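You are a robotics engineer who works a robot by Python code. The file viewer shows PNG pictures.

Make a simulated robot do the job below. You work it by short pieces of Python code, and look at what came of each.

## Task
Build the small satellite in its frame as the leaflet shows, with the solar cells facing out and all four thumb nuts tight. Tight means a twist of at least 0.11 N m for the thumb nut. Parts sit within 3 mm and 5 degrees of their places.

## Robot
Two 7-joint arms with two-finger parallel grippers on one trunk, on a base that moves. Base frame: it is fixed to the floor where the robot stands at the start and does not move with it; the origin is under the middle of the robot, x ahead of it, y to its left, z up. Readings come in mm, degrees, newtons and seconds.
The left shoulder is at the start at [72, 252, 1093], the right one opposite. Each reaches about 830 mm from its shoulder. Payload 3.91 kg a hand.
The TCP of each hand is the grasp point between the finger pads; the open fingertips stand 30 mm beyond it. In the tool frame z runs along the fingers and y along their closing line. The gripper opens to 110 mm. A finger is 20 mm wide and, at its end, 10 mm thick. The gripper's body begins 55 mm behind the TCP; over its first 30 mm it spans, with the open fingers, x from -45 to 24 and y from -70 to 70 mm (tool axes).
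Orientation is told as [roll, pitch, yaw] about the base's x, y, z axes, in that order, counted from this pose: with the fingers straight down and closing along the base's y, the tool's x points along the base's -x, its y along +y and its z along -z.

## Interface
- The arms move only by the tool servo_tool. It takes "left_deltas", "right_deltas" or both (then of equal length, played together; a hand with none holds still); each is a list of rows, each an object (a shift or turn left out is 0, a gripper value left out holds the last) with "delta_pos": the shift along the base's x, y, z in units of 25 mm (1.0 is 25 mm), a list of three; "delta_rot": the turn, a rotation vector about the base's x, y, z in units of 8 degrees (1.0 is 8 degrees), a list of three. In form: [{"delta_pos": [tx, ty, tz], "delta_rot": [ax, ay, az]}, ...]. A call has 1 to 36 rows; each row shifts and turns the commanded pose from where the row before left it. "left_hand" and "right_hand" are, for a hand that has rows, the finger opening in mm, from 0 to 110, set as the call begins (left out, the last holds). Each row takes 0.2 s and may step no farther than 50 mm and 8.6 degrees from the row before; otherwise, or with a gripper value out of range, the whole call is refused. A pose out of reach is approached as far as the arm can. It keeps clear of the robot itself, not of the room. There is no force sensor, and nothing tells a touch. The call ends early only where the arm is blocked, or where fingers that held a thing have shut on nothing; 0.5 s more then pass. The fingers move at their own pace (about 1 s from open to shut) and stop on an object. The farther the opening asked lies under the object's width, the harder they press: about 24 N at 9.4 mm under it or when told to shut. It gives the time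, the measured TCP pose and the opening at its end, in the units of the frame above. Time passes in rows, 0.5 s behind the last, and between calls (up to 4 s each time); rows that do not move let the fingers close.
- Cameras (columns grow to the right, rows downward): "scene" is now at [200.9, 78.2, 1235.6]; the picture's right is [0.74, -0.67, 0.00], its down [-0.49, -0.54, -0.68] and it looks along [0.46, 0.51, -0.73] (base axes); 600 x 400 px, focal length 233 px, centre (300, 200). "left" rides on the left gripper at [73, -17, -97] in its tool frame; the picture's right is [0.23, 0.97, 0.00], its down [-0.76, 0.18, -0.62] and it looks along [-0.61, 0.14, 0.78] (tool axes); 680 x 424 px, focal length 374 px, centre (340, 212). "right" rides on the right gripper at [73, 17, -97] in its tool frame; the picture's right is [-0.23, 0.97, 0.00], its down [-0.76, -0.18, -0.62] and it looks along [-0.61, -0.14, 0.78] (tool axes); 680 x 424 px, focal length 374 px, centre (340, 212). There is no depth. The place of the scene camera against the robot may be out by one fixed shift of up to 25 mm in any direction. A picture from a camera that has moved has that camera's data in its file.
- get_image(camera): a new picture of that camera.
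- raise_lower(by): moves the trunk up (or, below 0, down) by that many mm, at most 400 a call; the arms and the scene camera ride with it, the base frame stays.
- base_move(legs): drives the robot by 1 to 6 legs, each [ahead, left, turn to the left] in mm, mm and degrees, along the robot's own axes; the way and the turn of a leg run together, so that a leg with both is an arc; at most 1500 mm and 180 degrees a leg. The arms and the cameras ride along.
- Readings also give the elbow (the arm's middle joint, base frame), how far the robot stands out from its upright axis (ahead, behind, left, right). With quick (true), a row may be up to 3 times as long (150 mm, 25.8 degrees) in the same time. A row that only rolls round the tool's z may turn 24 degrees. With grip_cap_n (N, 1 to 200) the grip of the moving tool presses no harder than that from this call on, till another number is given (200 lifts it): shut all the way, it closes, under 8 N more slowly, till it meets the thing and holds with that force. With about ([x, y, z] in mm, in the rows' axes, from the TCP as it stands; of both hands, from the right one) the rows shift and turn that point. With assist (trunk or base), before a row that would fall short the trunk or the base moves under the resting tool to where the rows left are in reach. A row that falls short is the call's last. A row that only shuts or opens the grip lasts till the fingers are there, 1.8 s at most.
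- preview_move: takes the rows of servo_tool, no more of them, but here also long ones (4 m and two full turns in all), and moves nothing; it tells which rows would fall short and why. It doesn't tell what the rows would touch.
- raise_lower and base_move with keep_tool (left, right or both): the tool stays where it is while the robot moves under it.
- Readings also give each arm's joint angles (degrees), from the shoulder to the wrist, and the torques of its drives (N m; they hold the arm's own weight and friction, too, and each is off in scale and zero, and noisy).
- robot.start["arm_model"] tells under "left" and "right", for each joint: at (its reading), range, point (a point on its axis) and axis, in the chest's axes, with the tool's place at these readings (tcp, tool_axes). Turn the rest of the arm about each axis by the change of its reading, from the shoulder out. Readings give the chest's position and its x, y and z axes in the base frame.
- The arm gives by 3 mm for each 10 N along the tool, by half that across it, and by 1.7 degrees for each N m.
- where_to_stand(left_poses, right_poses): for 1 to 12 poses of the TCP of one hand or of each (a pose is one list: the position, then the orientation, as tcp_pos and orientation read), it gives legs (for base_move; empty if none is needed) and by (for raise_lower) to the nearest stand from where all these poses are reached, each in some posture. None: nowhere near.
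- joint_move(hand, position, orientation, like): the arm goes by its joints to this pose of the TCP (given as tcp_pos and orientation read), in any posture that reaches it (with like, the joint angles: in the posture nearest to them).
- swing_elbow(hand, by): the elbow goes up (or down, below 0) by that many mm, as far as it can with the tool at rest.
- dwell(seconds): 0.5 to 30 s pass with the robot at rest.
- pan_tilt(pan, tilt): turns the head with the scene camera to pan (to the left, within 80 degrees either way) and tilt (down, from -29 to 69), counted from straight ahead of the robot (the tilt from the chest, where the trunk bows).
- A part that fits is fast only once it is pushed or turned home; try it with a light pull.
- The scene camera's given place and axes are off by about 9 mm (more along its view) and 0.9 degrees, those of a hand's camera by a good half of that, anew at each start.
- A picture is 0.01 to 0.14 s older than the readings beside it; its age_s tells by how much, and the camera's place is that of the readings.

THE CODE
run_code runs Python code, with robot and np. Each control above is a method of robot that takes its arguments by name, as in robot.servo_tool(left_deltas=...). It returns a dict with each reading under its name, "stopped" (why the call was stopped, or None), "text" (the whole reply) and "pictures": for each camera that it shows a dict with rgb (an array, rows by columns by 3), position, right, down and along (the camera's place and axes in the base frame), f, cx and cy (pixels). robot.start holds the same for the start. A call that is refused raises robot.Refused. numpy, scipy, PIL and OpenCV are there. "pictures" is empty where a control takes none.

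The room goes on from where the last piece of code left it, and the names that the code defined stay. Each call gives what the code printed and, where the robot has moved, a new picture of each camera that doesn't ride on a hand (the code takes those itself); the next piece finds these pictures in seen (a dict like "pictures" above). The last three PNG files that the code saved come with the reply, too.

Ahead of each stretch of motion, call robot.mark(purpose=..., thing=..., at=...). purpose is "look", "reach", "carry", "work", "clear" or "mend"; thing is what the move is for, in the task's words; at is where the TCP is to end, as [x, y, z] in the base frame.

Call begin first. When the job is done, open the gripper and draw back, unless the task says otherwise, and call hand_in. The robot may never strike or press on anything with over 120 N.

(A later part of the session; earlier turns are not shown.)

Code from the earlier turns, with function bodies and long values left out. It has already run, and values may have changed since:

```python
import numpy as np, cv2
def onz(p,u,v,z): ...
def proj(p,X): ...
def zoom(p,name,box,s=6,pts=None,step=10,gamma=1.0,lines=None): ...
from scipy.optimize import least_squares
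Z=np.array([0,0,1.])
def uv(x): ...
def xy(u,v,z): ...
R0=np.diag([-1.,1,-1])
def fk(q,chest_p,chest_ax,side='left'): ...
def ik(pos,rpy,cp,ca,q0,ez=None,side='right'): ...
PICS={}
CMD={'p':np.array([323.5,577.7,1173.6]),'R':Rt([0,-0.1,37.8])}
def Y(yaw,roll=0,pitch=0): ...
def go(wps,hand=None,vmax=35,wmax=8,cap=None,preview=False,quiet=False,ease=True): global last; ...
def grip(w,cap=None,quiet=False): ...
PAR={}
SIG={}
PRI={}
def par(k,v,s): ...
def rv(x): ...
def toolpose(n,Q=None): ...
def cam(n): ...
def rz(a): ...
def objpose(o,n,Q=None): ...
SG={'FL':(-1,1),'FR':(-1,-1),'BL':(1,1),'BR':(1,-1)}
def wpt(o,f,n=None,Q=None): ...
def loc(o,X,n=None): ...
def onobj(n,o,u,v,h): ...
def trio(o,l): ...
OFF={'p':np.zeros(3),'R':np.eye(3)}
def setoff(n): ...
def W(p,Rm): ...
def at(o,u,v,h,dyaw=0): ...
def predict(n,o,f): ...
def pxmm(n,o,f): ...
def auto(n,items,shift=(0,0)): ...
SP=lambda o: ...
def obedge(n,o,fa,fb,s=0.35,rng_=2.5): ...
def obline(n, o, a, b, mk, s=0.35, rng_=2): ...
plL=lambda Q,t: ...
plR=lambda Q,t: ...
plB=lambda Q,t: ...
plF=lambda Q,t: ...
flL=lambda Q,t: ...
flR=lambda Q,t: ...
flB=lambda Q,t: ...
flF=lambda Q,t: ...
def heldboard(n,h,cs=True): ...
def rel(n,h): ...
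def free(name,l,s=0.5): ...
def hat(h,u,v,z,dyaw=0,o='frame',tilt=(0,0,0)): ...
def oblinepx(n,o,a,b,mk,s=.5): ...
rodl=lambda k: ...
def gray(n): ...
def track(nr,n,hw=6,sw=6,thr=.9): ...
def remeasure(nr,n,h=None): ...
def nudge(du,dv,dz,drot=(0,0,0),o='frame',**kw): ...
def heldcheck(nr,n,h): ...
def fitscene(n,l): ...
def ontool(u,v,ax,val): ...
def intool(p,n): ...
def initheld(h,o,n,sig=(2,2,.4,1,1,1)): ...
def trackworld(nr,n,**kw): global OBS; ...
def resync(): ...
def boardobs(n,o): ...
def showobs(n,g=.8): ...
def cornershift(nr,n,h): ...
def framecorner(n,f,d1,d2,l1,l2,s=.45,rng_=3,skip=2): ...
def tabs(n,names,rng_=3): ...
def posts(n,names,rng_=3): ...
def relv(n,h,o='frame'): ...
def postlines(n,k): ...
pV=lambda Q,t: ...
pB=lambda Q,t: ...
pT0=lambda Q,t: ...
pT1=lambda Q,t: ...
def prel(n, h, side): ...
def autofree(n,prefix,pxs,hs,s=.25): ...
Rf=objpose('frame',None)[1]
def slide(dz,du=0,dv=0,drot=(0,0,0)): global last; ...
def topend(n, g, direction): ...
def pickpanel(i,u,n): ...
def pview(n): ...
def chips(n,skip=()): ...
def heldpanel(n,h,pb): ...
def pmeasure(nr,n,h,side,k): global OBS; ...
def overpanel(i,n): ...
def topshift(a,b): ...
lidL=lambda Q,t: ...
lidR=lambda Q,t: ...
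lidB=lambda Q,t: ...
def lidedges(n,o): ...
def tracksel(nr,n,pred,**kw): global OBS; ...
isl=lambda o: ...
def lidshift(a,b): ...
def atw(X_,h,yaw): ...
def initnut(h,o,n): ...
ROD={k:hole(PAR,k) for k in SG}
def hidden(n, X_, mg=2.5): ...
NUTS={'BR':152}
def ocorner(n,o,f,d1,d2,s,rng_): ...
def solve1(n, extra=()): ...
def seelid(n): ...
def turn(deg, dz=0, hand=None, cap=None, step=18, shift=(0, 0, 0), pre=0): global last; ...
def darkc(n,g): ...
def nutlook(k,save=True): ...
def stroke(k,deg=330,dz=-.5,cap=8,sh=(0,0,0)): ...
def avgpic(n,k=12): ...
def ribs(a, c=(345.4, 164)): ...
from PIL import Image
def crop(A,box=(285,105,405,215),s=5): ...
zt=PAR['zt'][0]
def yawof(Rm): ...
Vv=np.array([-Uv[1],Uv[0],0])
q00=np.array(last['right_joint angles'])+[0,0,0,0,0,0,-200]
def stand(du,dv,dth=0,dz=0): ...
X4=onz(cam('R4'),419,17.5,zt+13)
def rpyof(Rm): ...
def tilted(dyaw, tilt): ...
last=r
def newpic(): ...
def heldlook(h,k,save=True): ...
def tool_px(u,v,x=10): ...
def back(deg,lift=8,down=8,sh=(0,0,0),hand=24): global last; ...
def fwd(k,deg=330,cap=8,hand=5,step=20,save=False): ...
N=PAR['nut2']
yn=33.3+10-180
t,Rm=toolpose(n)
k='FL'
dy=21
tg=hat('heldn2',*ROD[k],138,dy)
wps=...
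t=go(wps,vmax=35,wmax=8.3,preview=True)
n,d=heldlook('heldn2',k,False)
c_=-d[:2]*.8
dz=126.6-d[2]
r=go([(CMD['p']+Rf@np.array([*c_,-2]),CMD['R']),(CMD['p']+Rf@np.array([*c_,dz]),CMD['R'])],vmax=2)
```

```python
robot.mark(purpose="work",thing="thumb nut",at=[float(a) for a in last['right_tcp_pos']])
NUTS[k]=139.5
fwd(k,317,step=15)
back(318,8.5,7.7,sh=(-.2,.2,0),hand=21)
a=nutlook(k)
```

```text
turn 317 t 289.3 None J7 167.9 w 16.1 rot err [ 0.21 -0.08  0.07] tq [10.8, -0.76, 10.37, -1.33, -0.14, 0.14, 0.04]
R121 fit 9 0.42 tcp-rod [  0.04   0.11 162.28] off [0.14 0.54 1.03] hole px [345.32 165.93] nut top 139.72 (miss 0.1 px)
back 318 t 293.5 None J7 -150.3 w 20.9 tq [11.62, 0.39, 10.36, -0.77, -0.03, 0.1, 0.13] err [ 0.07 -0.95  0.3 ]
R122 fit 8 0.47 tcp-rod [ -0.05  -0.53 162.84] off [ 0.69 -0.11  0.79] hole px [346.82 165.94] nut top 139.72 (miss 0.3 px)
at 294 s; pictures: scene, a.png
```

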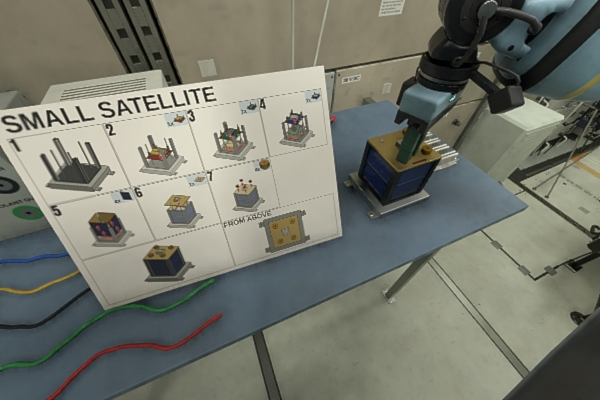

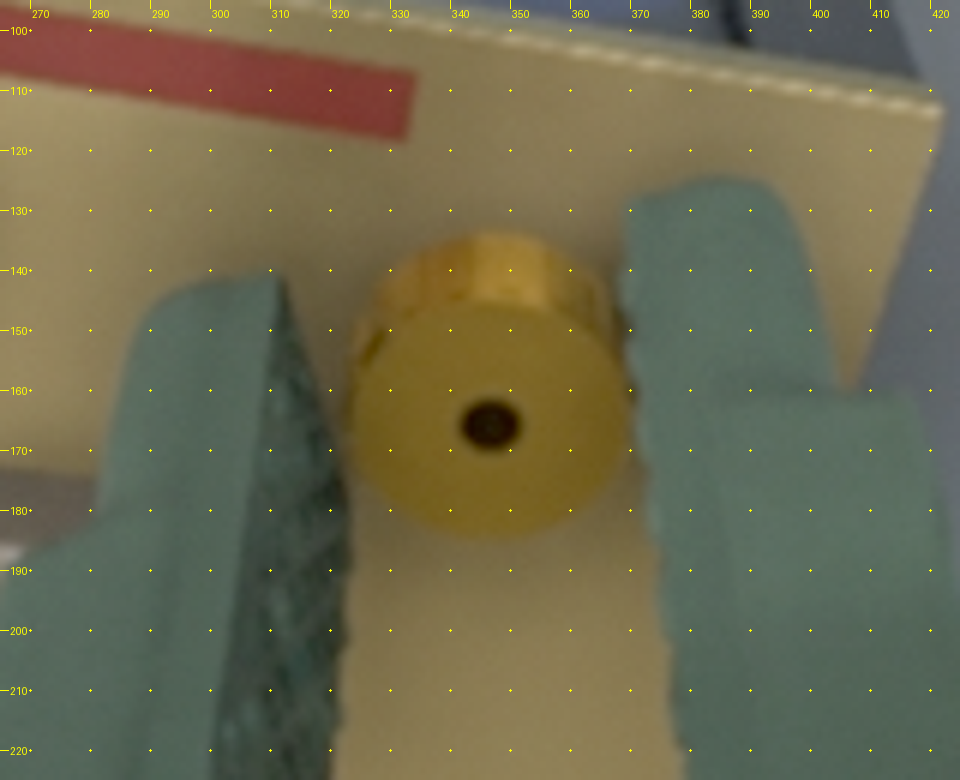

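```python
NUTS[k]=138.7
for i in range(3):
    fwd(k,319)
    back(319,8,8,sh=(0,.4,0) if i==0 else (0,0,0),hand=21.3)
    a=nutlook(k,i==2)
    assert np.linalg.norm(a[1][:2])<1.3 and a[1][2]<165
```

```text
turn 319 t 298.5 None J7 169.1 w 16.2 rot err [ 0.1   0.01 -0.13] tq [12.46, -0.43, 11.45, -1.41, -0.15, 0.14, 0.03]
R123 fit 10 0.47 tcp-rod [  0.14   0.25 162.16] off [0.43 0.66 0.11] hole px [345.29 164.98] nut top 139.06 (miss 0.2 px)
back 319 t 303.4 None J7 -149.7 w 21.2 tq [11.12, 0.53, 10.16, -0.76, -0.14, 0.05, 0.07] err [-1.02  1.01  0.6 ]
R124 fit 8 0.51 tcp-rod [ -0.22   0.79 162.35] off [0.05 0.57 0.29] hole px [343.49 165.41] nut top 139.02 (miss 0.3 px)
turn 319 t 308.0 None J7 169.3 w 15.9 rot err [-0.42  0.16  0.07] tq [12.23, -1.71, 11.97, -1.37, -0.12, -0.53, 0.13]
R125 fit 10 0.35 tcp-rod [  0.27   0.22 161.99] off [ 0.77  0.37 -0.06] hole px [345.4  164.75] nut top 138.54 (miss 0.1 px)
back 319 t 312.3 None J7 -150.0 w 21.3 tq [10.97, 0.7, 9.93, -0.91, -0.17, 0.02, 0.13] err [0.08 1.81 1.3 ]
R126 fit 8 0.57 tcp-rod [  0.1    0.78 162.91] off [0.33 0.74 0.85] hole px [343.02 163.19] nut top 138.40 (miss 0.1 px)
turn 319 t 317.0 None J7 169.1 w 16.0 rot err [ 0.19  0.12 -0.03] tq [12.02, -0.56, 12.04, -1.71, -0.22, 0.05, 0.1]
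R127 fit 10 0.44 tcp-rod [  0.05  -0.08 161.99] off [ 0.75 -0.01 -0.06] hole px [345.42 164.17] nut top 137.82 (miss 0.0 px)
back 319 t 321.3 None J7 -149.8 w 21.1 tq [11.07, 0.84, 9.85, -0.67, -0.17, 0.03, 0.06] err [-0.32 -0.49 -0.3 ]
R128 fit 8 0.53 tcp-rod [ -0.41   0.29 162.57] off [0.16 0.05 0.51] hole px [344.51 164.08] nut top 137.74 (miss 0.2 px)
at 321 s; pictures: scene, a.png
```

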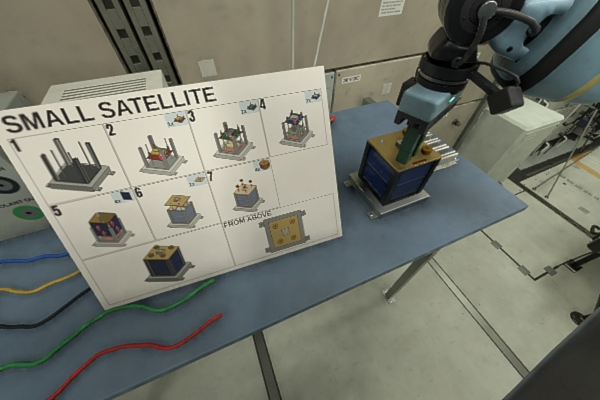

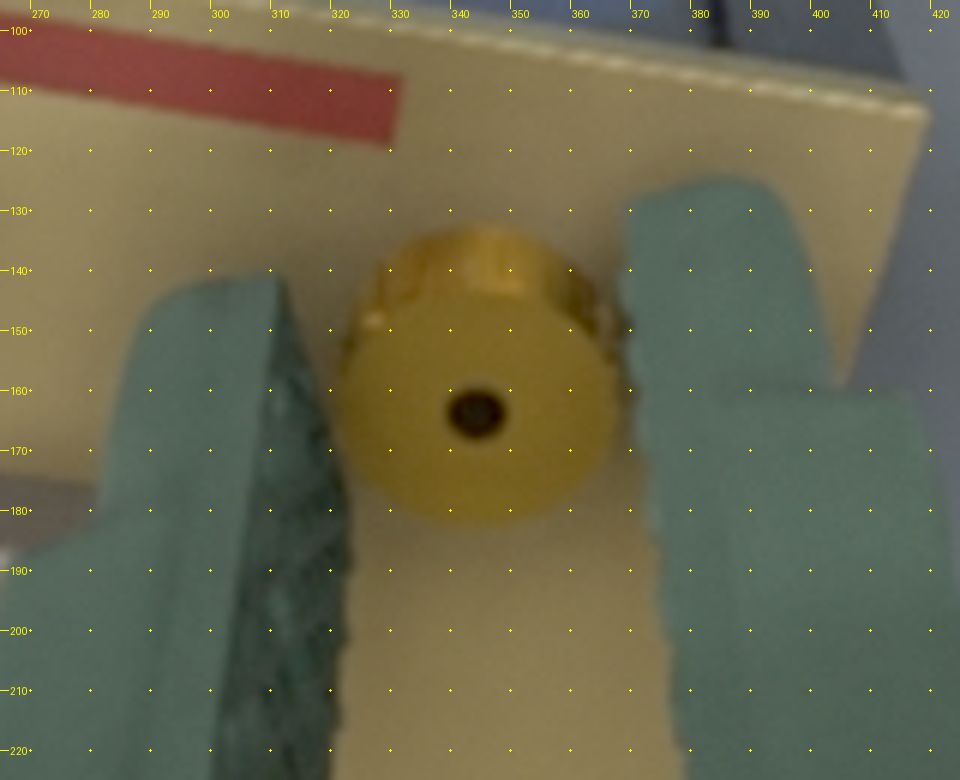

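```python
NUTS[k]=137.4
a=fwd(k,250,cap=200,hand=0,step=17)
BB=[avgpic(0,8)]
for dg in(24,23,22):
    r=turn(dg,0,step=6);BB.append(avgpic(0,8))
a=nutlook(k,False)
Image.fromarray(np.hstack([crop(a,s=4) for a in BB])).save('a.png')
```

```text
turn 250 t 325.3 None J7 100.0 w 17.0 rot err [0.05 0.19 0.17] tq [11.16, -0.35, 10.64, -1.08, -0.23, -0.05, 0.15]
R129 fit 5 0.34 tcp-rod [ -0.04   0.06 163.01] off [0.59 0.06 0.96] hole px [345.33 162.35] nut top 137.68 (miss 0.1 px)
turn 24 t 326.6 None J7 123.8 w 15.8 rot err [ 0.16 -0.13  0.47] tq [10.99, 0.68, 10.64, -1.13, -0.18, 0.04, 0.31]
turn 23 t 327.9 None J7 146.9 w 16.5 rot err [-0.04 -0.14  0.37] tq [11.03, -0.62, 10.39, -1.55, 0.0, 0.25, 0.15]
turn 22 t 329.3 None J7 168.9 w 15.7 rot err [ 0.02 -0.2   0.47] tq [11.11, -0.55, 10.42, -1.29, -0.14, 0.12, 0.3]
R130 fit 9 0.46 tcp-rod [  0.4    0.86 162.44] off [0.53 0.98 0.39] hole px [344.82 161.07] nut top 137.48 (miss 0.1 px)
at 329 s; pictures: scene, a.png
```

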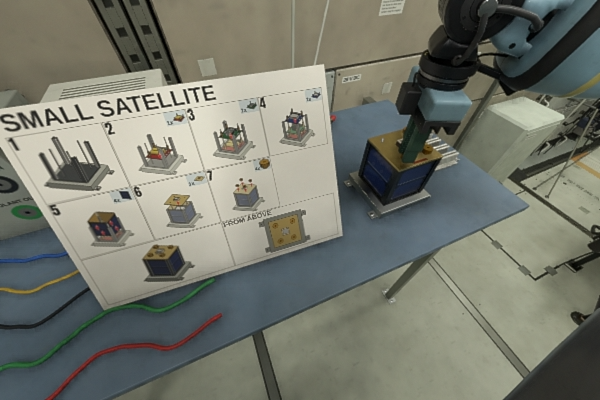

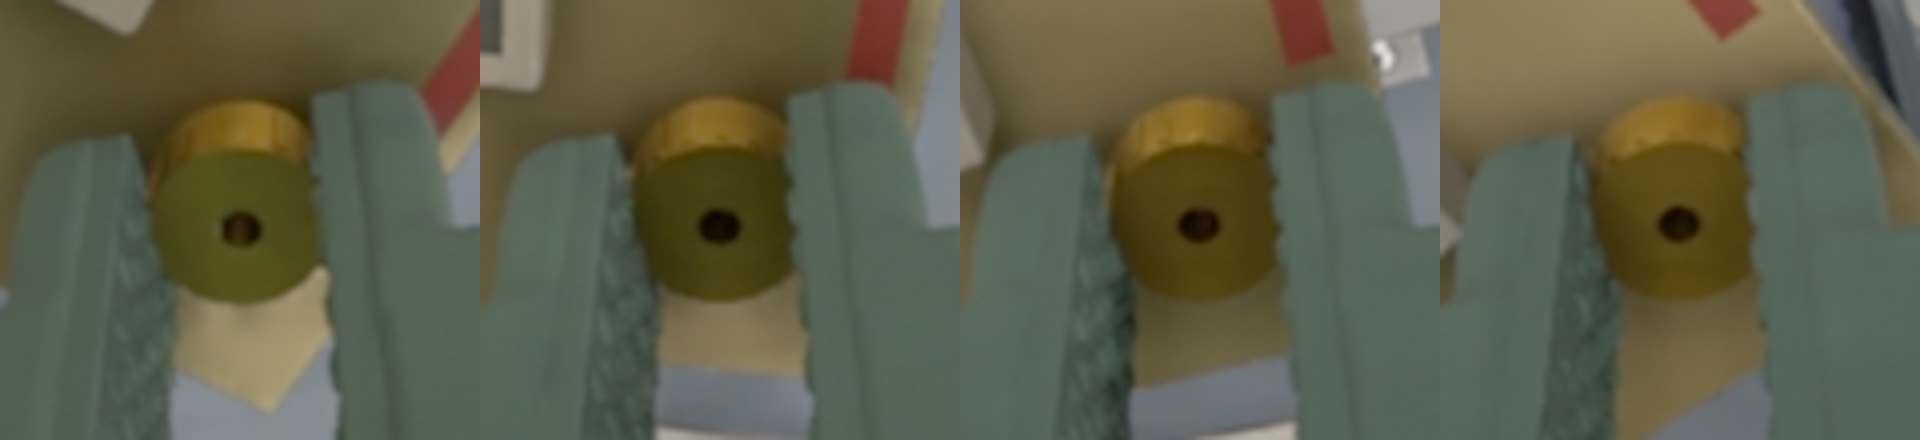

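```python
TRg=xy(644,109,1081)
for nm in PICS:
    if nm[0] in 'RL':
        c=PICS[nm];dd=(TRg-c['position'])@c['along']
        if dd>30:
            g=proj(c,TRg[None])[0]
            if 0<g[0]<680 and 0<g[1]<300: print(nm,g,int(dd))
zoom(PICS['S20'],'a.png',(280,90,480,310),5)
zoom(PICS['S21'],'b.png',(270,50,470,310),4)
c=cam('R99')
for px in[(606,68),(464,250)]: print(uv(onz(c,*px,zt+2)))
```

```text
R2 [ 80.89 282.38] 282
R3 [ 57.91 222.97] 247
[487.22 120.9  820.25]
[677.75 105.23 820.25]
at 329 s; pictures: a.png, b.png
```

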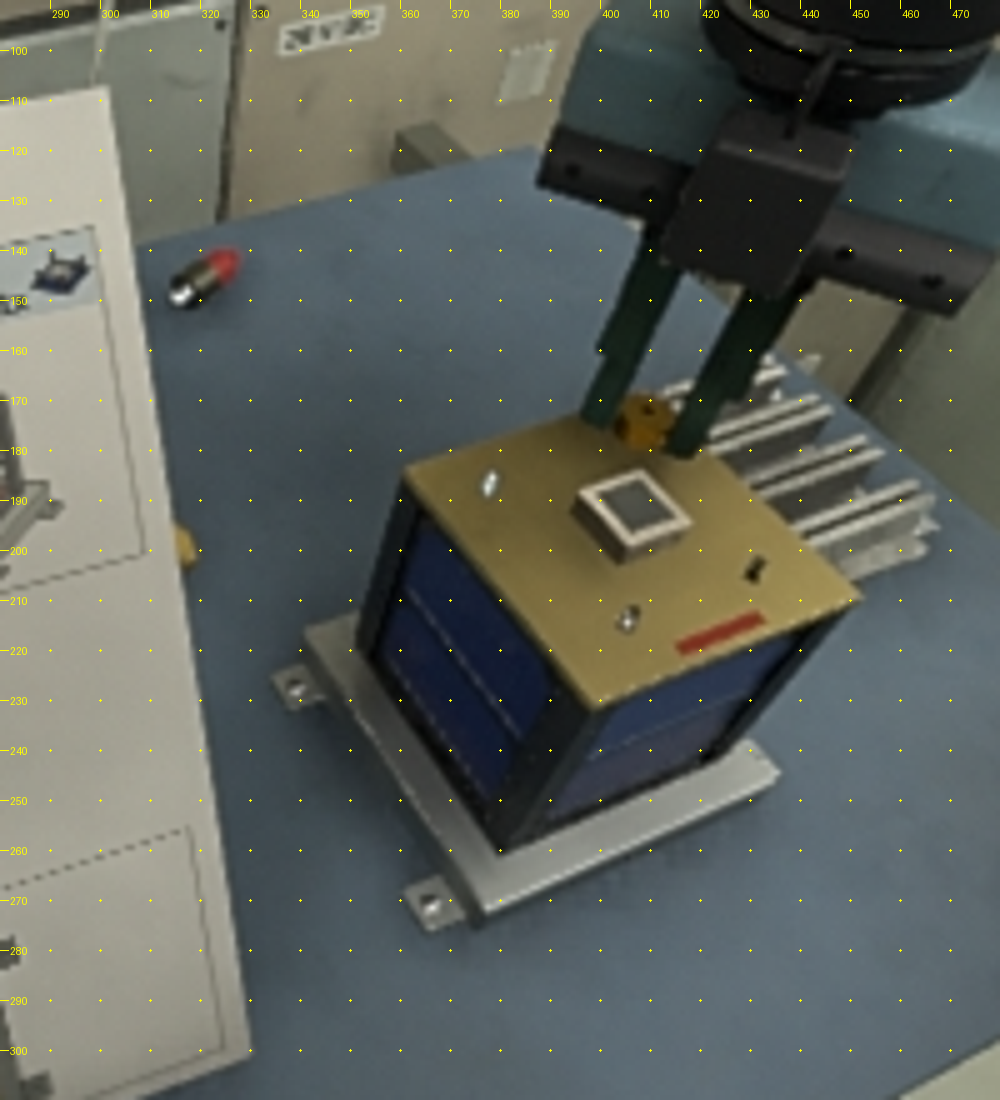

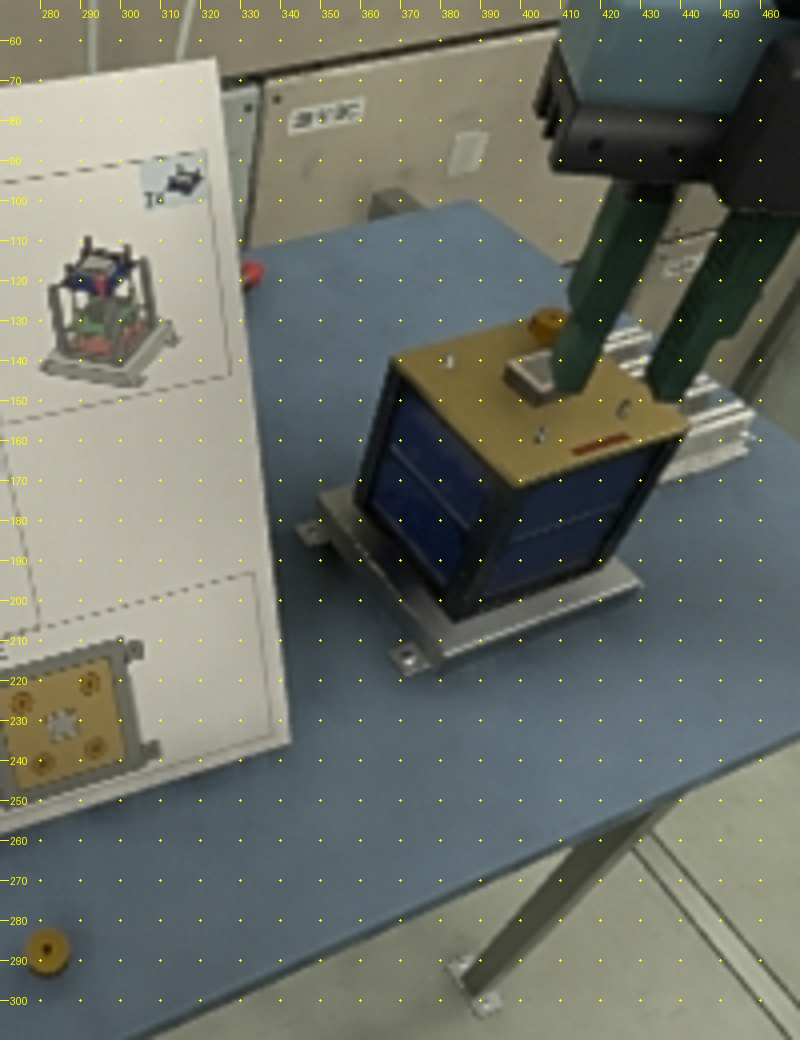

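```python
lc={a:wpt('lidF','lc'+a,None) for a in SG};n3=np.array([*PAR['nut3'][:2],zt+13]);n2=np.array([*PAR['nut2'][:2],zt+13])
so=[('S20',lc['FL'],(398.5,231)),('S20',lc['FR'],(452,208.5)),('S20',lc['BL'],(361,183.5)),('S20',n3,(251.2,381.3)),('S20',wpt('frame','plFL'),(377,272.5)),('S20',wpt('frame','plFR'),(436,244.5)),
('S21',lc['FL'],(398.5,171.5)),('S21',lc['FR'],(442,156)),('S21',lc['BL'],(367.5,139.3)),('S21',n3,(281.8,287.3)),('S21',n2,(194,323)),('S21',wpt('frame','plFR'),(431,196))]
def scam(nm,x):
    p=dict(PICS[nm]);C=np.stack([p['right'],p['down'],p['along']],1);p['position']=p['position']+C@x[:3];C=C@rv(x[3:6]);p.update(right=C[:,0],down=C[:,1],along=C[:,2]);return p
def f(x):
    r=[proj(scam(nm,x),P[None])[0]-px for nm,P,px in so]
    r+=[proj(scam('S20',x),x[6:9][None])[0]-(301.5,107.3),proj(scam('S21',x),x[6:9][None])[0]-(324,64.5),proj(scam('S20',x),x[9:12][None])[0]-(330.3,301),proj(scam('S21',x),x[9:12][None])[0]-(342.7,235.5)]
    r+=[[ (uv(x[6:9])[1]-(119-(uv(x[6:9])[0]-488)*.078))/2]]
    return np.concatenate(r)
s=least_squares(f,np.r_[np.zeros(6),TRg,xy(488,118,zt)]);SC=s.x[:6];print(SC,uv(s.x[6:9]),uv(s.x[9:12]),np.abs(s.fun).max())
Image.fromarray(np.vstack([PICS['R2']['rgb'],PICS['R3']['rgb']])).resize((1020,1272)).save('a.png')
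```

```text
[-20.76  -0.15   7.3    0.04  -0.03  -0.03] [ 632.48  107.95 1086.17] [485.85 119.21 825.71] 1.7952801157780982
at 329 s; pictures: a.png
```

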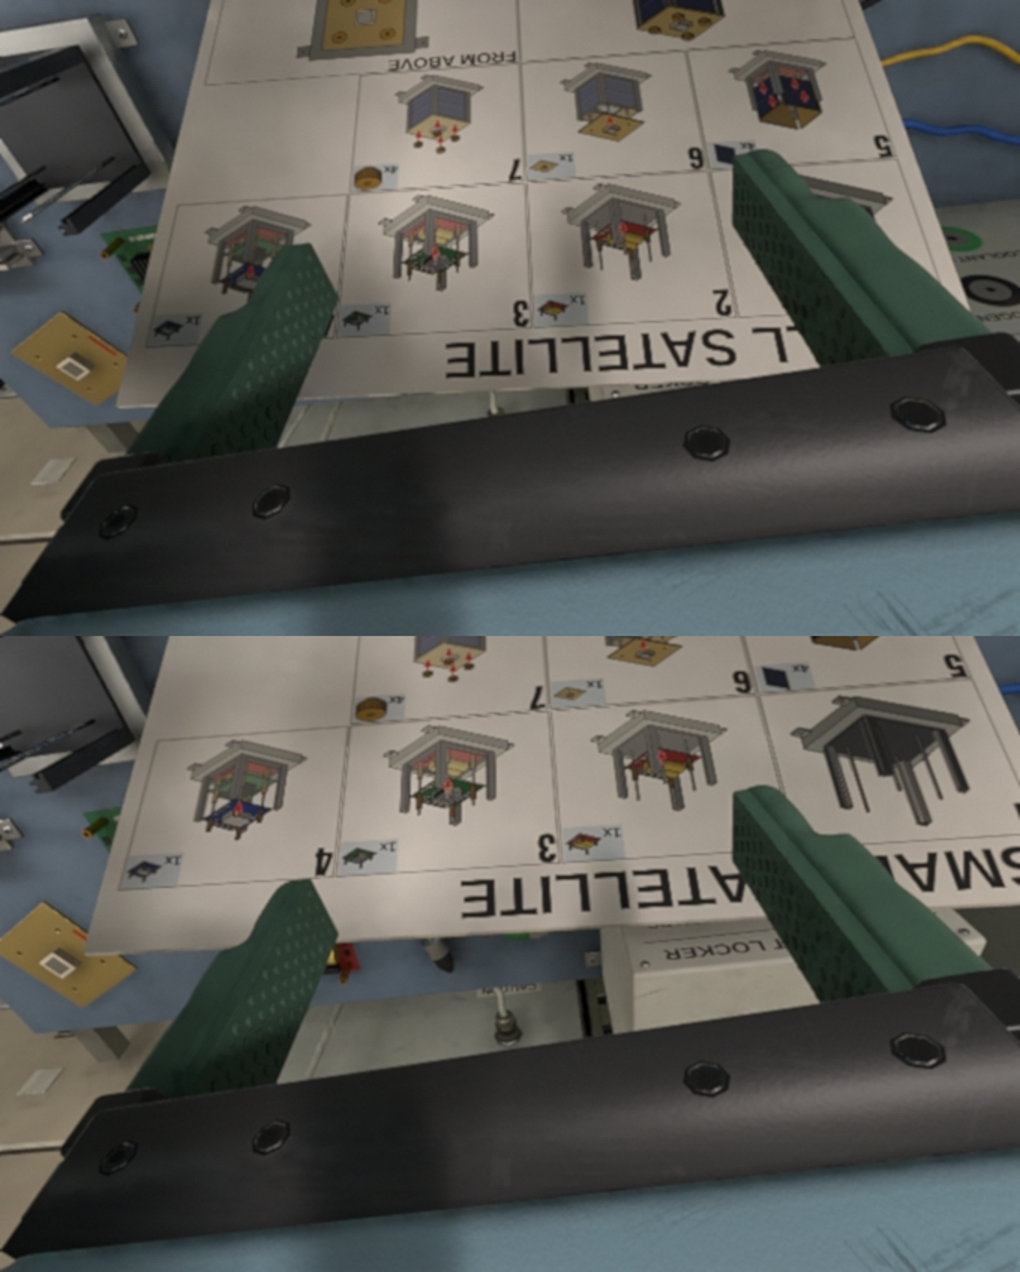

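```python
def tri2(obs):
    s=least_squares(lambda X:np.concatenate([proj(c,X[None])[0]-px for c,px in obs]),xy(700,300,1000));return s.x,np.abs(s.fun).max()
cR3=cam('R3') if 'TR3' in PAR else PICS['R3']
for ob_ in([(cR3,(422,241)),(cam('R4'),(591,48))],[(cR3,(57.5,212)),(scam('S21',SC),(324,64.5))]):
    X,e=tri2(ob_);print(uv(X),e)
def leafd(p):
    a=np.array([484,119,818.]);e1=np.array([634,107,1088.])-a;e2=np.array([33,430,0.]);w=p-a
    return np.linalg.norm(w-np.clip(w@e1/(e1@e1),0,1)*e1-np.clip(w@e2/(e2@e2),0,1)*e2)
def boxd(p,lo,hi): return np.linalg.norm(np.maximum(0,np.maximum(np.array(lo)-p,p-np.array(hi))))
def spheres(pts):
    S=[(pts[1]+(pts[3]-pts[1])*t,80) for t in(.4,.6,.8)]+[(pts[3],85)]
    L=np.linalg.norm(pts[4]-pts[5]);d=(pts[4]-pts[5])/L
    S+=[(pts[5]+d*s,r) for s,r in[(0,70),(50,62),(100,70),(150,66),(200,55),(250,60)]]+[(pts[6],50)]
    return S
def clear(pts):
    S=[(uv(p),r) for p,r in spheres(pts)]
    return [int(min(f(p)-r for p,r in S)) for f in(leafd,lambda p:boxd(p,(505,-90,818),(607,12,958)),lambda p:boxd(p,(755,358,818),(916,600,1060)))]
res=[]
for du,dv,dth in[(0,0,0),(-10,-60,10),(-10,-100,20),(-10,-150,20),(-10,-200,20),(-10,-200,30),(-10,-260,30)]:
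    cp,ca=stand(du,dv,dth);s=''
    for dyaw,tl in[(-60,20),(-70,30),(-50,30),(-70,35),(-70,40),(-55,40)]:
        Rm=tilted(dyaw,tl);P=X4-Z*6-Rm[:,2]*28;cl=[]
        for ez in(1040,1080,1120):
            q,e,pts=ik(P,rpyof(Rm),cp,ca,q00+[0,0,0,-50,0,0,100],ez);cl.append(clear(pts) if e<1 else [-99]*3)
        s+=' |%d,%d %s J4 %d'%(dyaw,tl,np.min(cl,0)[:2],q[3])
    q2,e2,_=ik(xy(587,-9,zt+163),[0,0,33],cp,ca,q00,1110)
    print(du,dv,dth,s,'BL',int(q2[3]),int(e2))
```

```text
[ 735.19  348.19 1034.45] 4.990057356882687
[ 636.61  108.64 1083.2 ] 1.6420536070704088
0 0 0  |-60,20 [-1 -2] J4 62 |-70,30 [13 -3] J4 66 |-50,30 [ 4 -3] J4 50 |-70,35 [22 -3] J4 66 |-70,40 [30 -3] J4 65 |-55,40 [13 -3] J4 49 BL 126 0
-10 -60 10  |-60,20 [16 -2] J4 65 |-70,30 [32 -2] J4 71 |-50,30 [31 -2] J4 56 |-70,35 [42 -2] J4 71 |-70,40 [51 -2] J4 70 |-55,40 [45 -2] J4 56 BL 131 0
-10 -100 20  |-60,20 [36  8] J4 74 |-70,30 [51  8] J4 80 |-50,30 [55  8] J4 67 |-70,35 [60 10] J4 80 |-70,40 [69 12] J4 80 |-55,40 [70  7] J4 68 BL 138 0
-10 -150 20  |-60,20 [32  5] J4 64 |-70,30 [50  8] J4 71 |-50,30 [49  5] J4 57 |-70,35 [59 11] J4 72 |-70,40 [68 14] J4 72 |-55,40 [65  7] J4 58 BL 135 0
-10 -200 20  |-60,20 [20  0] J4 50 |-70,30 [44  4] J4 60 |-50,30 [29  0] J4 41 |-70,35 [55  8] J4 62 |-70,40 [64 12] J4 62 |-55,40 [48  2] J4 45 BL 130 0
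-10 -200 30  |-60,20 [48 12] J4 69 |-70,30 [61 18] J4 77 |-50,30 [67 13] J4 63 |-70,35 [70 22] J4 78 |-70,40 [79 26] J4 78 |-55,40 [85 16] J4 66 BL 139 0
-10 -260 30  |-60,20 [33  9] J4 53 |-70,30 [55 21] J4 63 |-50,30 [48 10] J4 46 |-70,35 [64 26] J4 65 |-70,40 [74 30] J4 66 |-55,40 [68 16] J4 50 BL 132 0
at 329 s; pictures: none, as the robot has not moved
```

```python
tgt=CMD['p']+Z*60
robot.mark(purpose="clear",thing="thumb nut",at=[float(a) for a in tgt])
r=grip(21,quiet=True)
assert r['right_width']>19.5
r=go([(CMD['p']+Z*20,CMD['R']),(tgt,rz(24)@CMD['R'])],vmax=20,quiet=True)
assert r['stopped'] is None
robot.mark(purpose="reach",thing="thumb nut",at=[float(a) for a in xy(701,-51,tgt[2])])
r=robot.base_move(legs=[[25.2,-249.6,22]]);last=r;print(r['text']);resync()
print(uv(CMD['p']),uv(np.array(r['right_elbow'])))
n=newpic();Image.fromarray(PICS[n]['rgb']).resize((1360,848),Image.BICUBIC).save('b.png')
```

```text
t: 334.2
left_tcp_pos: [-125.3, 644.3, 1146.2]
left_orientation: [0.0, 0.0, 59.8]
left_width: 110.0
left_joint angles: [49.9, 119.7, 6.5, 115.1, 127.8, -100.8, 25.3]
left_joint torques: [3.5, 10.86, 6.17, -3.83, 0.0, 0.09, 0.12]
left_elbow: [-356.7, 454.3, 1261.6]
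right_tcp_pos: [613.7, 344.0, 1041.9]
right_orientation: [-0.1, -0.1, 142.0]
right_width: 20.8
right_joint angles: [125.4, 67.5, -70.9, 113.2, -78.3, 110.8, 146.0]
right_joint torques: [11.72, -1.14, 9.92, -1.43, -0.13, 0.1, 0.1]
right_elbow: [674.6, 66.0, 1116.6]
trunk travel left (down, up): [-357.0, 157.0]
robot x, y, heading: [85.2, 145.9, 60.0]
stands out: [495.0, 305.0, 619.0, 621.0]
chest position: [114.4, 193.5, 1103.7]
chest axes: [[0.435, 0.746, -0.5042], [-0.8639, 0.5036, -0.0002], [0.2537, 0.4357, 0.8636]]
head pan, tilt: [-28.0, 50.1]
[ 701.8   -49.42 1041.9 ] [ 600.07 -315.21 1116.6 ]
at 334 s; pictures: scene, b.png
```

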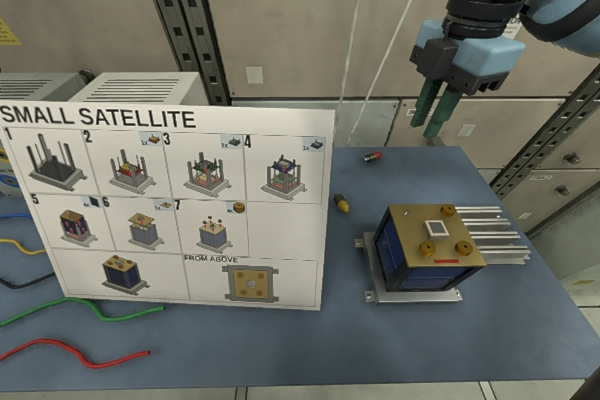

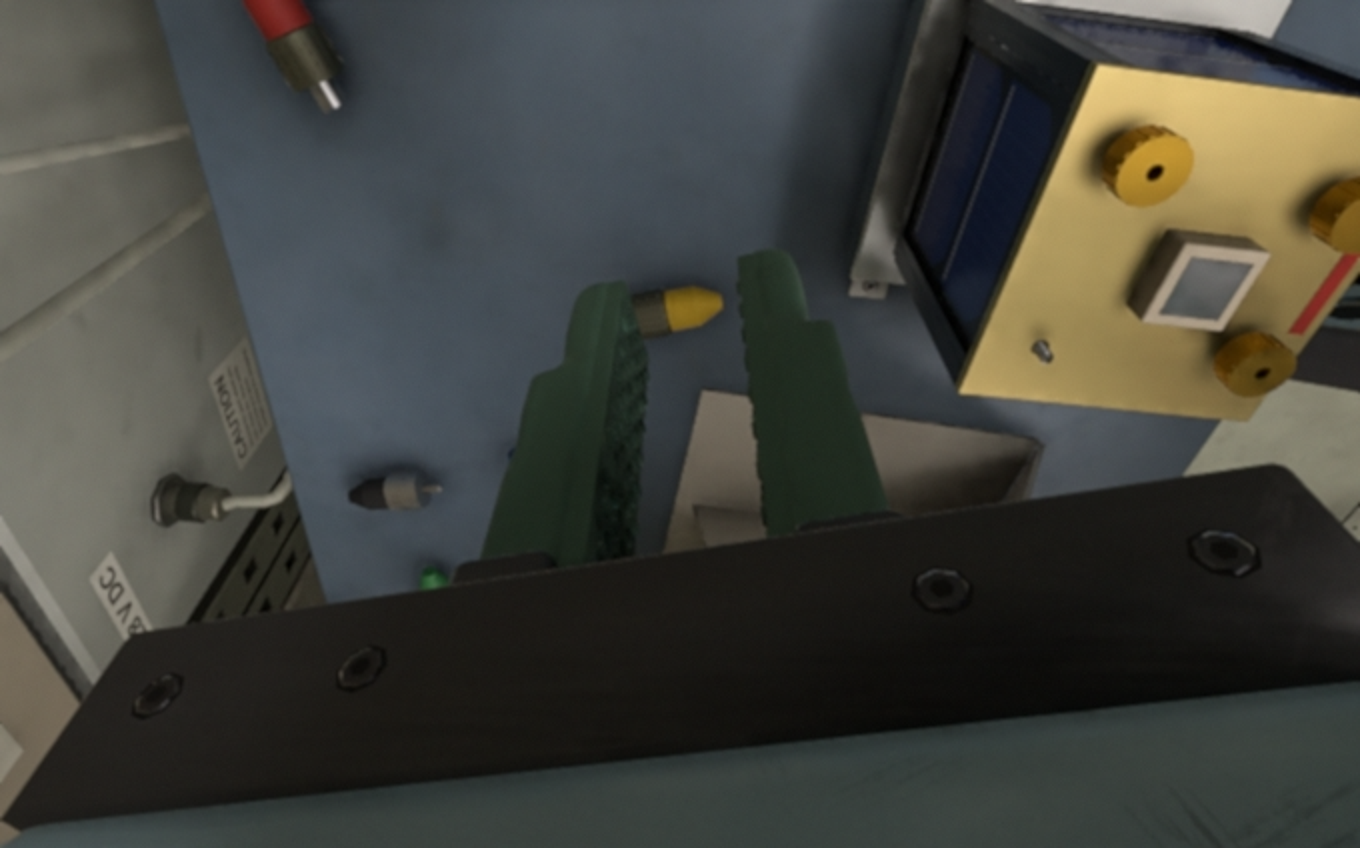

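```python
c=cam(n)
for px in[(351,195.5),(348,254),(334,275)]: print(uv(onz(c,*px,zt+2)))
print(predict(n,'lidF','lcBR'),predict(n,'lidF','lcBL'))
def lean(d,tl,dl=-60):
    ax=rz(33.3+dl)@np.array([0,1.,0]);return rv(ax*tl)@Y(33.3+d)
print(np.abs(lean(-60,30)-tilted(-60,30)).max())
OFF['p']=np.array([0,0,.8]);OFF['R']=np.eye(3)
wps=[W(xy(765,20,zt+205),lean(-215,5)),W(xy(795,135,zt+165),lean(-165,14))]
t=go(wps,vmax=35,wmax=8.3,preview=True);print(t)
assert 'every row' in t
robot.mark(purpose="reach",thing="thumb nut",at=[float(a) for a in X4+Z*20])
r=go(wps,hand=34,vmax=35,wmax=8.3)
n=newpic();Image.fromarray(PICS[n]['rgb']).resize((1360,848),Image.BICUBIC).save('b.png');print(n,proj(cam(n),X4[None]))
```

```text
[678.76 105.83 820.25]
[671.87 192.31 820.25]
[685.16 231.22 820.25]
[549.76  34.  ] [479.76 197.86]
1.1102230246251565e-16
every row is in reach
t 337.2 stopped None tcp [591.0, 549.8, 981.4] uv [795.81 135.05 981.4 ] ori [-13.8, -3.5, -131.2] w 33.6
  q [116.9, 38.2, -71.2, 77.1, -84.7, 97.4, 51.3] tq [18.34, -0.25, 10.85, 1.14, 0.32, -0.17, 0.05] elbow uv [ 660.65 -161.06 1085.1 ] chest [114.9, 193.3, 1103.9]
  extra {"right joints allow a turn about the tool's z of": [120.0, -220.0]}
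  meas-cmd [ 0.65  0.49 -1.05] rot [0.24, 0.14, 0.06]
R132 [[204.95  88.96]]
at 337 s; pictures: scene, b.png
```

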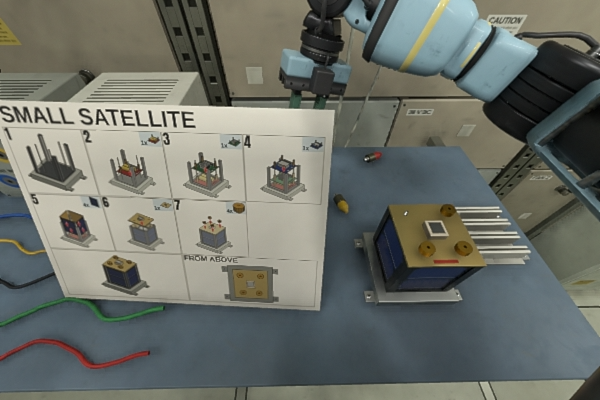

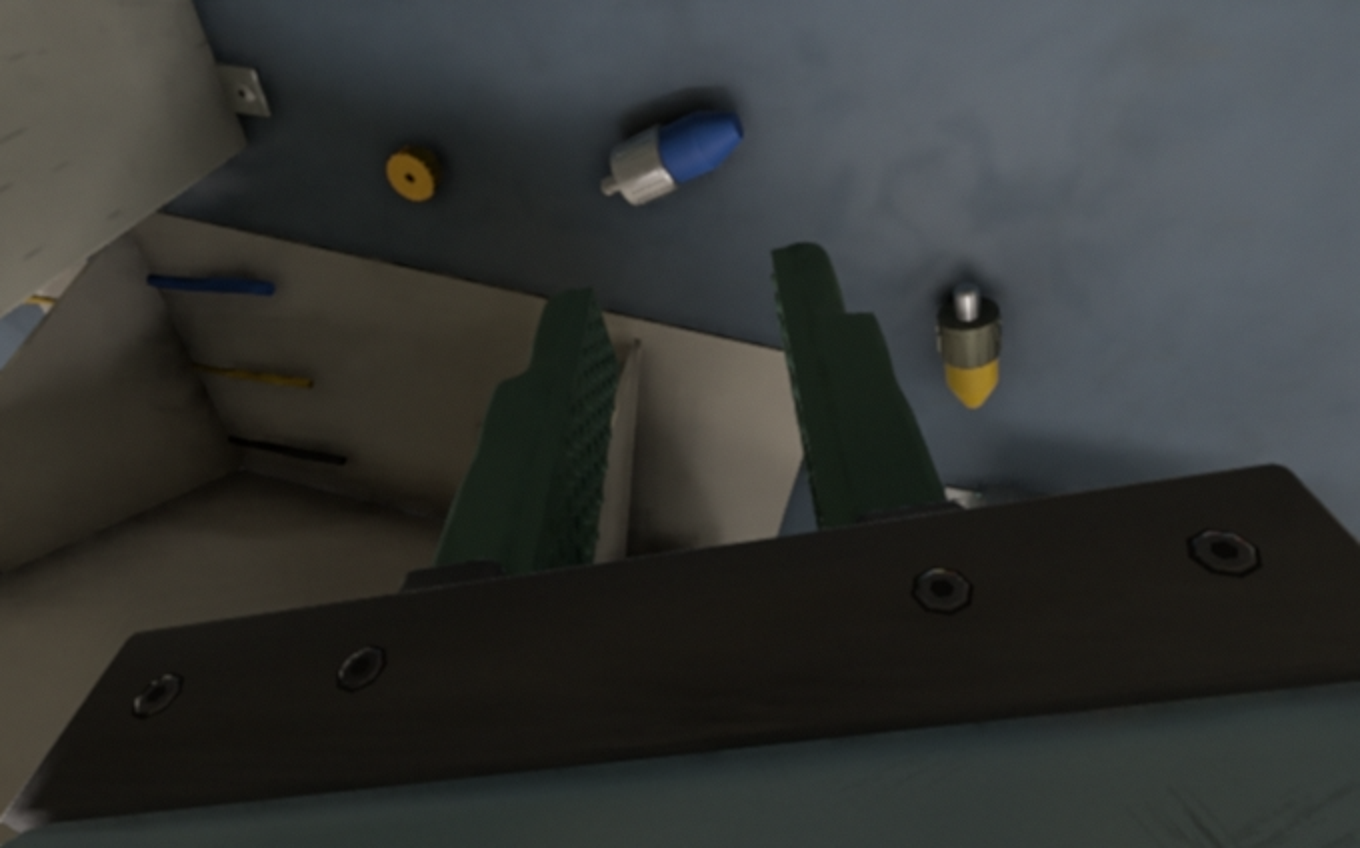

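```python
c=cam(n)
for nm,px,h in[('gus',(319,170),3),('gusL',(72,114),3),('lock',(123,74),0),('lock2',(98,0),0),('blue a',(301,94),11),('blue b',(371,62),11),('blue c',(316,102),11),('blue d',(306,76),11),('foot',(85,107),2),('foot',(390,175),2)]: print(nm,uv(onz(c,*px,zt+h)))
def onplane(c,px,P0,nrm):
    d=c['along']+c['right']*(px[0]-c['cx'])/c['f']+c['down']*(px[1]-c['cy'])/c['f'];return c['position']+d*((P0-c['position'])@nrm)/(d@nrm)
nv=rz(-4.4)@Vv
print('gusset edge',uv(onplane(c,(298,278),onz(c,319,170,zt+3),nv)),uv(onplane(c,(309,196),onz(c,319,170,zt+3),nv)),uv(onplane(c,(0,185),onz(c,72,114,zt+3),nv)))
par('nut4',[X4[0],X4[1],0],np.array([20,20,.01]));print(auto(n,[('nut4','nut')]));solve1(n,['nut4']);N=PAR['nut4'];print(N)
def boxpts(x,y,z,m=5): return np.array([[a,b,c_] for a in np.linspace(*x,m) for b in np.linspace(*y,m+2) for c_ in np.linspace(*z,3)])
GP=np.vstack([boxpts((-45,24),(-70,70),(-85,-55)),boxpts((-50,40),(-75,75),(-120,-85)),boxpts((45,102),(-8,42),(-130,-75)),boxpts((-12,12),(-35,35),(-55,0))])
def gclear(P,Rm):
    Q=np.array([uv(a) for a in P+GP@Rm.T]);h=Q[:,2]-zt
    gus=min(np.hypot(max(0,(p[0]-(675-.15*(p[2]-zt)))),p[1]-192) for p in Q)
    a,b=np.array([750,203,zt+11]),np.array([795,160,zt+11]);t=np.clip((Q-a)@(b-a)/((b-a)@(b-a)),0,1)
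    return dict(gus=int(gus),leaf=int(min(leafd(p) for p in Q)),lock=int(min(boxd(p,(735,348,818),(916,600,1040)) for p in Q)),blue=int(np.linalg.norm(Q-a-t[:,None]*(b-a),axis=1).min()-13))
cp=np.array(last['chest position']);ca=last['chest axes'];q0=np.array(last['right_joint angles'])
N3=np.array([N[0],N[1],zt])
for dl,tl in[(-60,30),(-60,25),(-50,25),(-55,20),(-45,20)]:
    Rm=lean(dl,tl,dl);P=N3+Z*6.5-Rm[:,2]*30
    print(dl,tl,gclear(P,Rm),[ (clear(ik(P,rpyof(Rm),cp,ca,q0,ez)[2])) for ez in(1020,1060,1100)],ik(P,rpyof(Rm),cp,ca,q0,1060)[0])
```

```text
gus [673.33 190.1  821.25]
gusL [690.77 430.76 821.25]
lock [737.86 358.69 818.25]
lock2 [793.84 354.84 818.25]
blue a [748.31 200.47 829.25]
blue b [778.07 151.06 829.25]
blue c [743.59 189.19 829.25]
blue d [762.58 196.09 829.25]
foot [700.3  412.63 820.25]
foot [680.03 127.8  820.25]
gusset edge [583.14 197.04 876.44] [669.39 190.4  851.9 ] [676.75 431.83 909.88]
[array([204.93,  89.05])]
[468.31 639.17   0.  ]
-60 30 {'gus': 41, 'leaf': 104, 'lock': 18, 'blue': 32} [[76, -6, 102], [71, 28, 102], [62, 59, 102]] [114.39  26.68 -94.03  68.98 -67.04  64.24 -58.48]
-60 25 {'gus': 41, 'leaf': 96, 'lock': 8, 'blue': 35} [[67, -7, 91], [60, 28, 91], [52, 59, 91]] [114.29  24.99 -92.21  69.02 -73.2   67.99 -54.25]
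-50 25 {'gus': 46, 'leaf': 99, 'lock': 7, 'blue': 29} [[67, -9, 82], [60, 28, 82], [52, 59, 82]] [114.38  22.03 -92.2   62.81 -69.76  72.83 -67.28]
-55 20 {'gus': 43, 'leaf': 92, 'lock': 0, 'blue': 34} [[57, -9, 72], [50, 28, 72], [43, 59, 72]] [114.25  21.94 -90.69  66.27 -77.19  73.67 -57.12]
-45 20 {'gus': 46, 'leaf': 89, 'lock': 5, 'blue': 29} [[57, -10, 64], [51, 27, 64], [43, 59, 64]] [114.31  19.38 -90.58  61.06 -74.93  77.52 -69.53]
at 337 s; pictures: none, as the robot has not moved
```

```python
dl,tl=-60,30
Rg=lean(dl,tl,dl);ld=rz(33.3+dl)@np.array([1.,0,0])
def g4(back_=0):
    N=PAR['nut4'];return np.array([N[0],N[1],zt+7.8])+ld*5.5-Rg[:,2]*(31.3+back_)
print(uv(g4()),uv(g4(45)),uv(g4(110)))
r=robot.swing_elbow(hand='right',by=70);last=r;print(r['stopped'],uv(np.array(r['right_elbow'])),np.array(r['right_tcp_pos'])-CMD['p'],r['right_joint angles'])
resync()
wps=[W(xy(790,165,zt+145),lean(-100,25)),W(g4(85),Rg),W(g4(45),Rg)]
for w_ in wps: print(gclear(*w_))
t=go(wps,vmax=25,wmax=8.3,preview=True);print(t)
assert 'every row' in t
r=go(wps,vmax=25,wmax=8.3)
def nowclear():
    return clear(fk(np.array(last['right_joint angles']),np.array(last['chest position']),last['chest axes'],'right')[2])
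print(nowclear())
n=newpic();Image.fromarray(PICS[n]['rgb']).resize((1360,848),Image.BICUBIC).save('b.png');print(n,predict(n,'nut4','nut'))
```

```text
[752.92 258.8  853.16] [764.17 239.31 892.13] [780.42 211.16 948.42]
None [ 656.76 -164.61 1156.  ] [ 0.35  0.49 -0.75] [134.7, 39.1, -100.5, 77.1, -67.1, 83.4, 48.0]
{'gus': 98, 'leaf': 101, 'lock': 118, 'blue': 110}
{'gus': 67, 'leaf': 91, 'lock': 61, 'blue': 77}
{'gus': 52, 'leaf': 98, 'lock': 43, 'blue': 44}
every row is in reach
t 342.3 stopped None tcp [506.5, 617.8, 891.6] uv [762.52 238.28 891.6 ] ori [0.1, 30.0, -26.9] w 33.6
  q [115.2, 30.8, -87.5, 71.5, -69.3, 70.9, -57.2] tq [19.09, -0.07, 10.65, 0.35, 0.52, -0.23, 0.09] elbow uv [ 664.15 -116.57 1065.5 ] chest [114.5, 192.9, 1102.2]
  extra {"right joints allow a turn about the tool's z of": [260.0, -110.0]}
  meas-cmd [-0.81 -1.76  0.27] rot [0.08, -0.04, -0.25]
[76, 36, 128]
R133 [343.28  95.98]
at 342 s; pictures: scene, b.png
```

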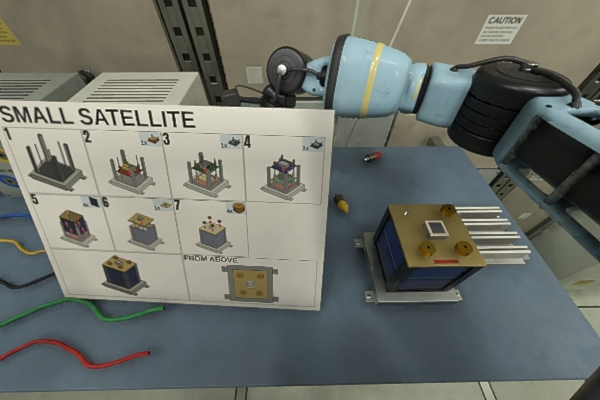

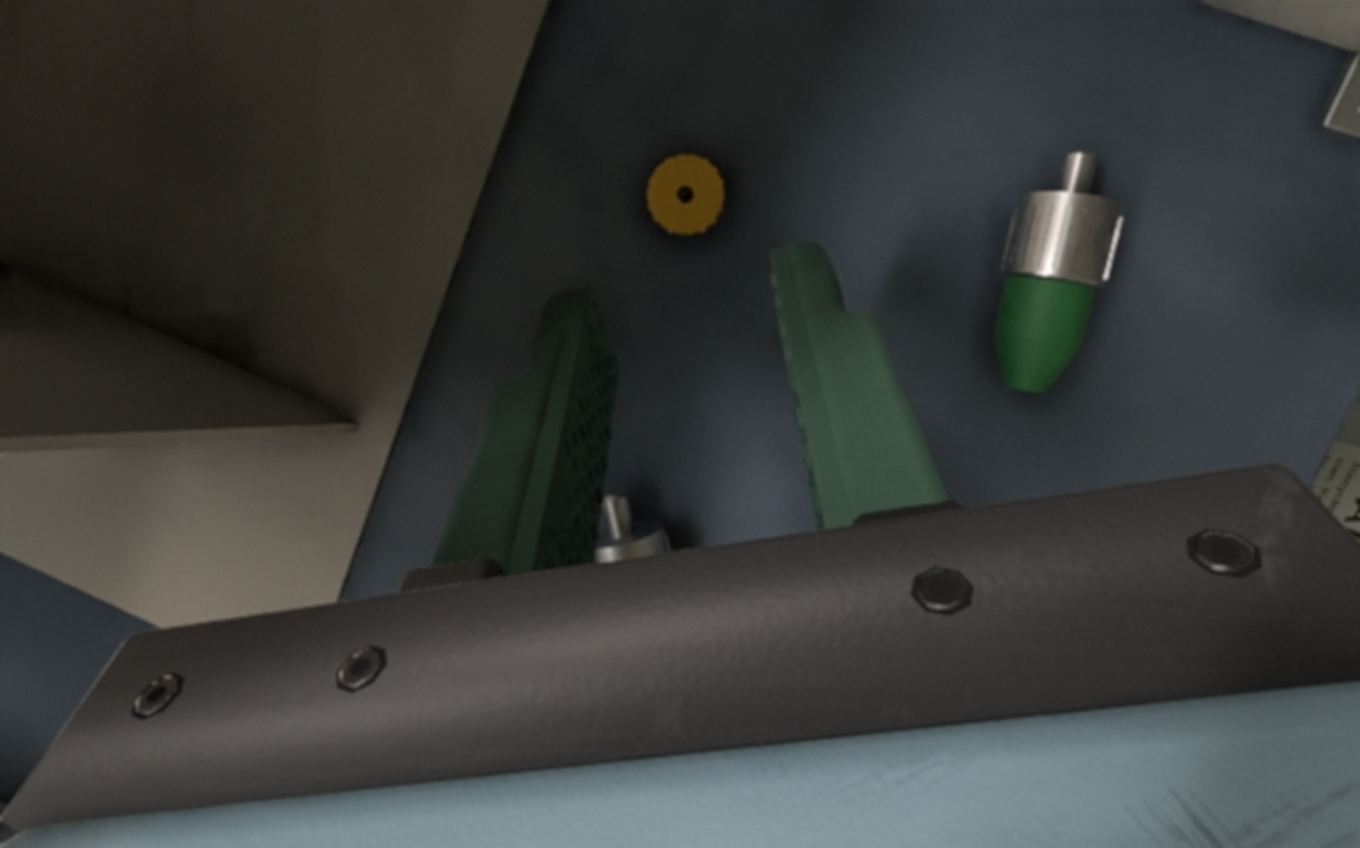

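```python
print(auto(n,[('nut4','nut')]));PRI['nut4']=PAR['nut4'].copy();SIG['nut4']=np.array([1,1,.01]);solve1(n,['nut4']);print(PAR['nut4']);setoff(n)
OFF['p']=OFF['p']*[.6,.6,1]
r=go([W(g4(15),Rg),W(g4(0),Rg)],vmax=11)
print(nowclear())
n=newpic();print(predict(n,'nut4','nut'),auto(n,[('nut4','nut')]));solve1(n)
t,Rm=toolpose(n);e=t-g4();print('tcp err: lean dir',e@ld,'closing',e@Rg[:,1],'z',e[2])
zoom(PICS[n],'a.png',(245,85,445,235),5,gamma=.6)
```

```text
[array([342.74,  97.3 ])]
[468.54 638.75   0.  ]
off [-0.36 -1.    0.28] [ 0.05 -0.08 -0.22]
t 343.8 stopped None tcp [487.8, 628.6, 854.0] uv [752.82 257.58 854.  ] ori [0.1, 30.1, -26.5] w 33.6
  q [111.7, 27.5, -88.3, 69.2, -71.2, 67.6, -58.0] tq [19.28, -0.52, 10.55, 0.26, 0.44, -0.26, 0.05] elbow uv [ 658.95  -98.44 1045.6 ] chest [114.6, 193.0, 1102.1]
  extra {"right joints allow a turn about the tool's z of": [260.0, -110.0]}
  meas-cmd [ 0.14 -1.25  1.12] rot [0.17, -0.03, -0.07]
[75, 18, 107]
[340.89 138.93] [array([339.67, 139.75])]
tcp err: lean dir 0.6168414614288045 closing 0.5935199140618406 z 0.6926454868183782
at 344 s; pictures: scene, a.png
```

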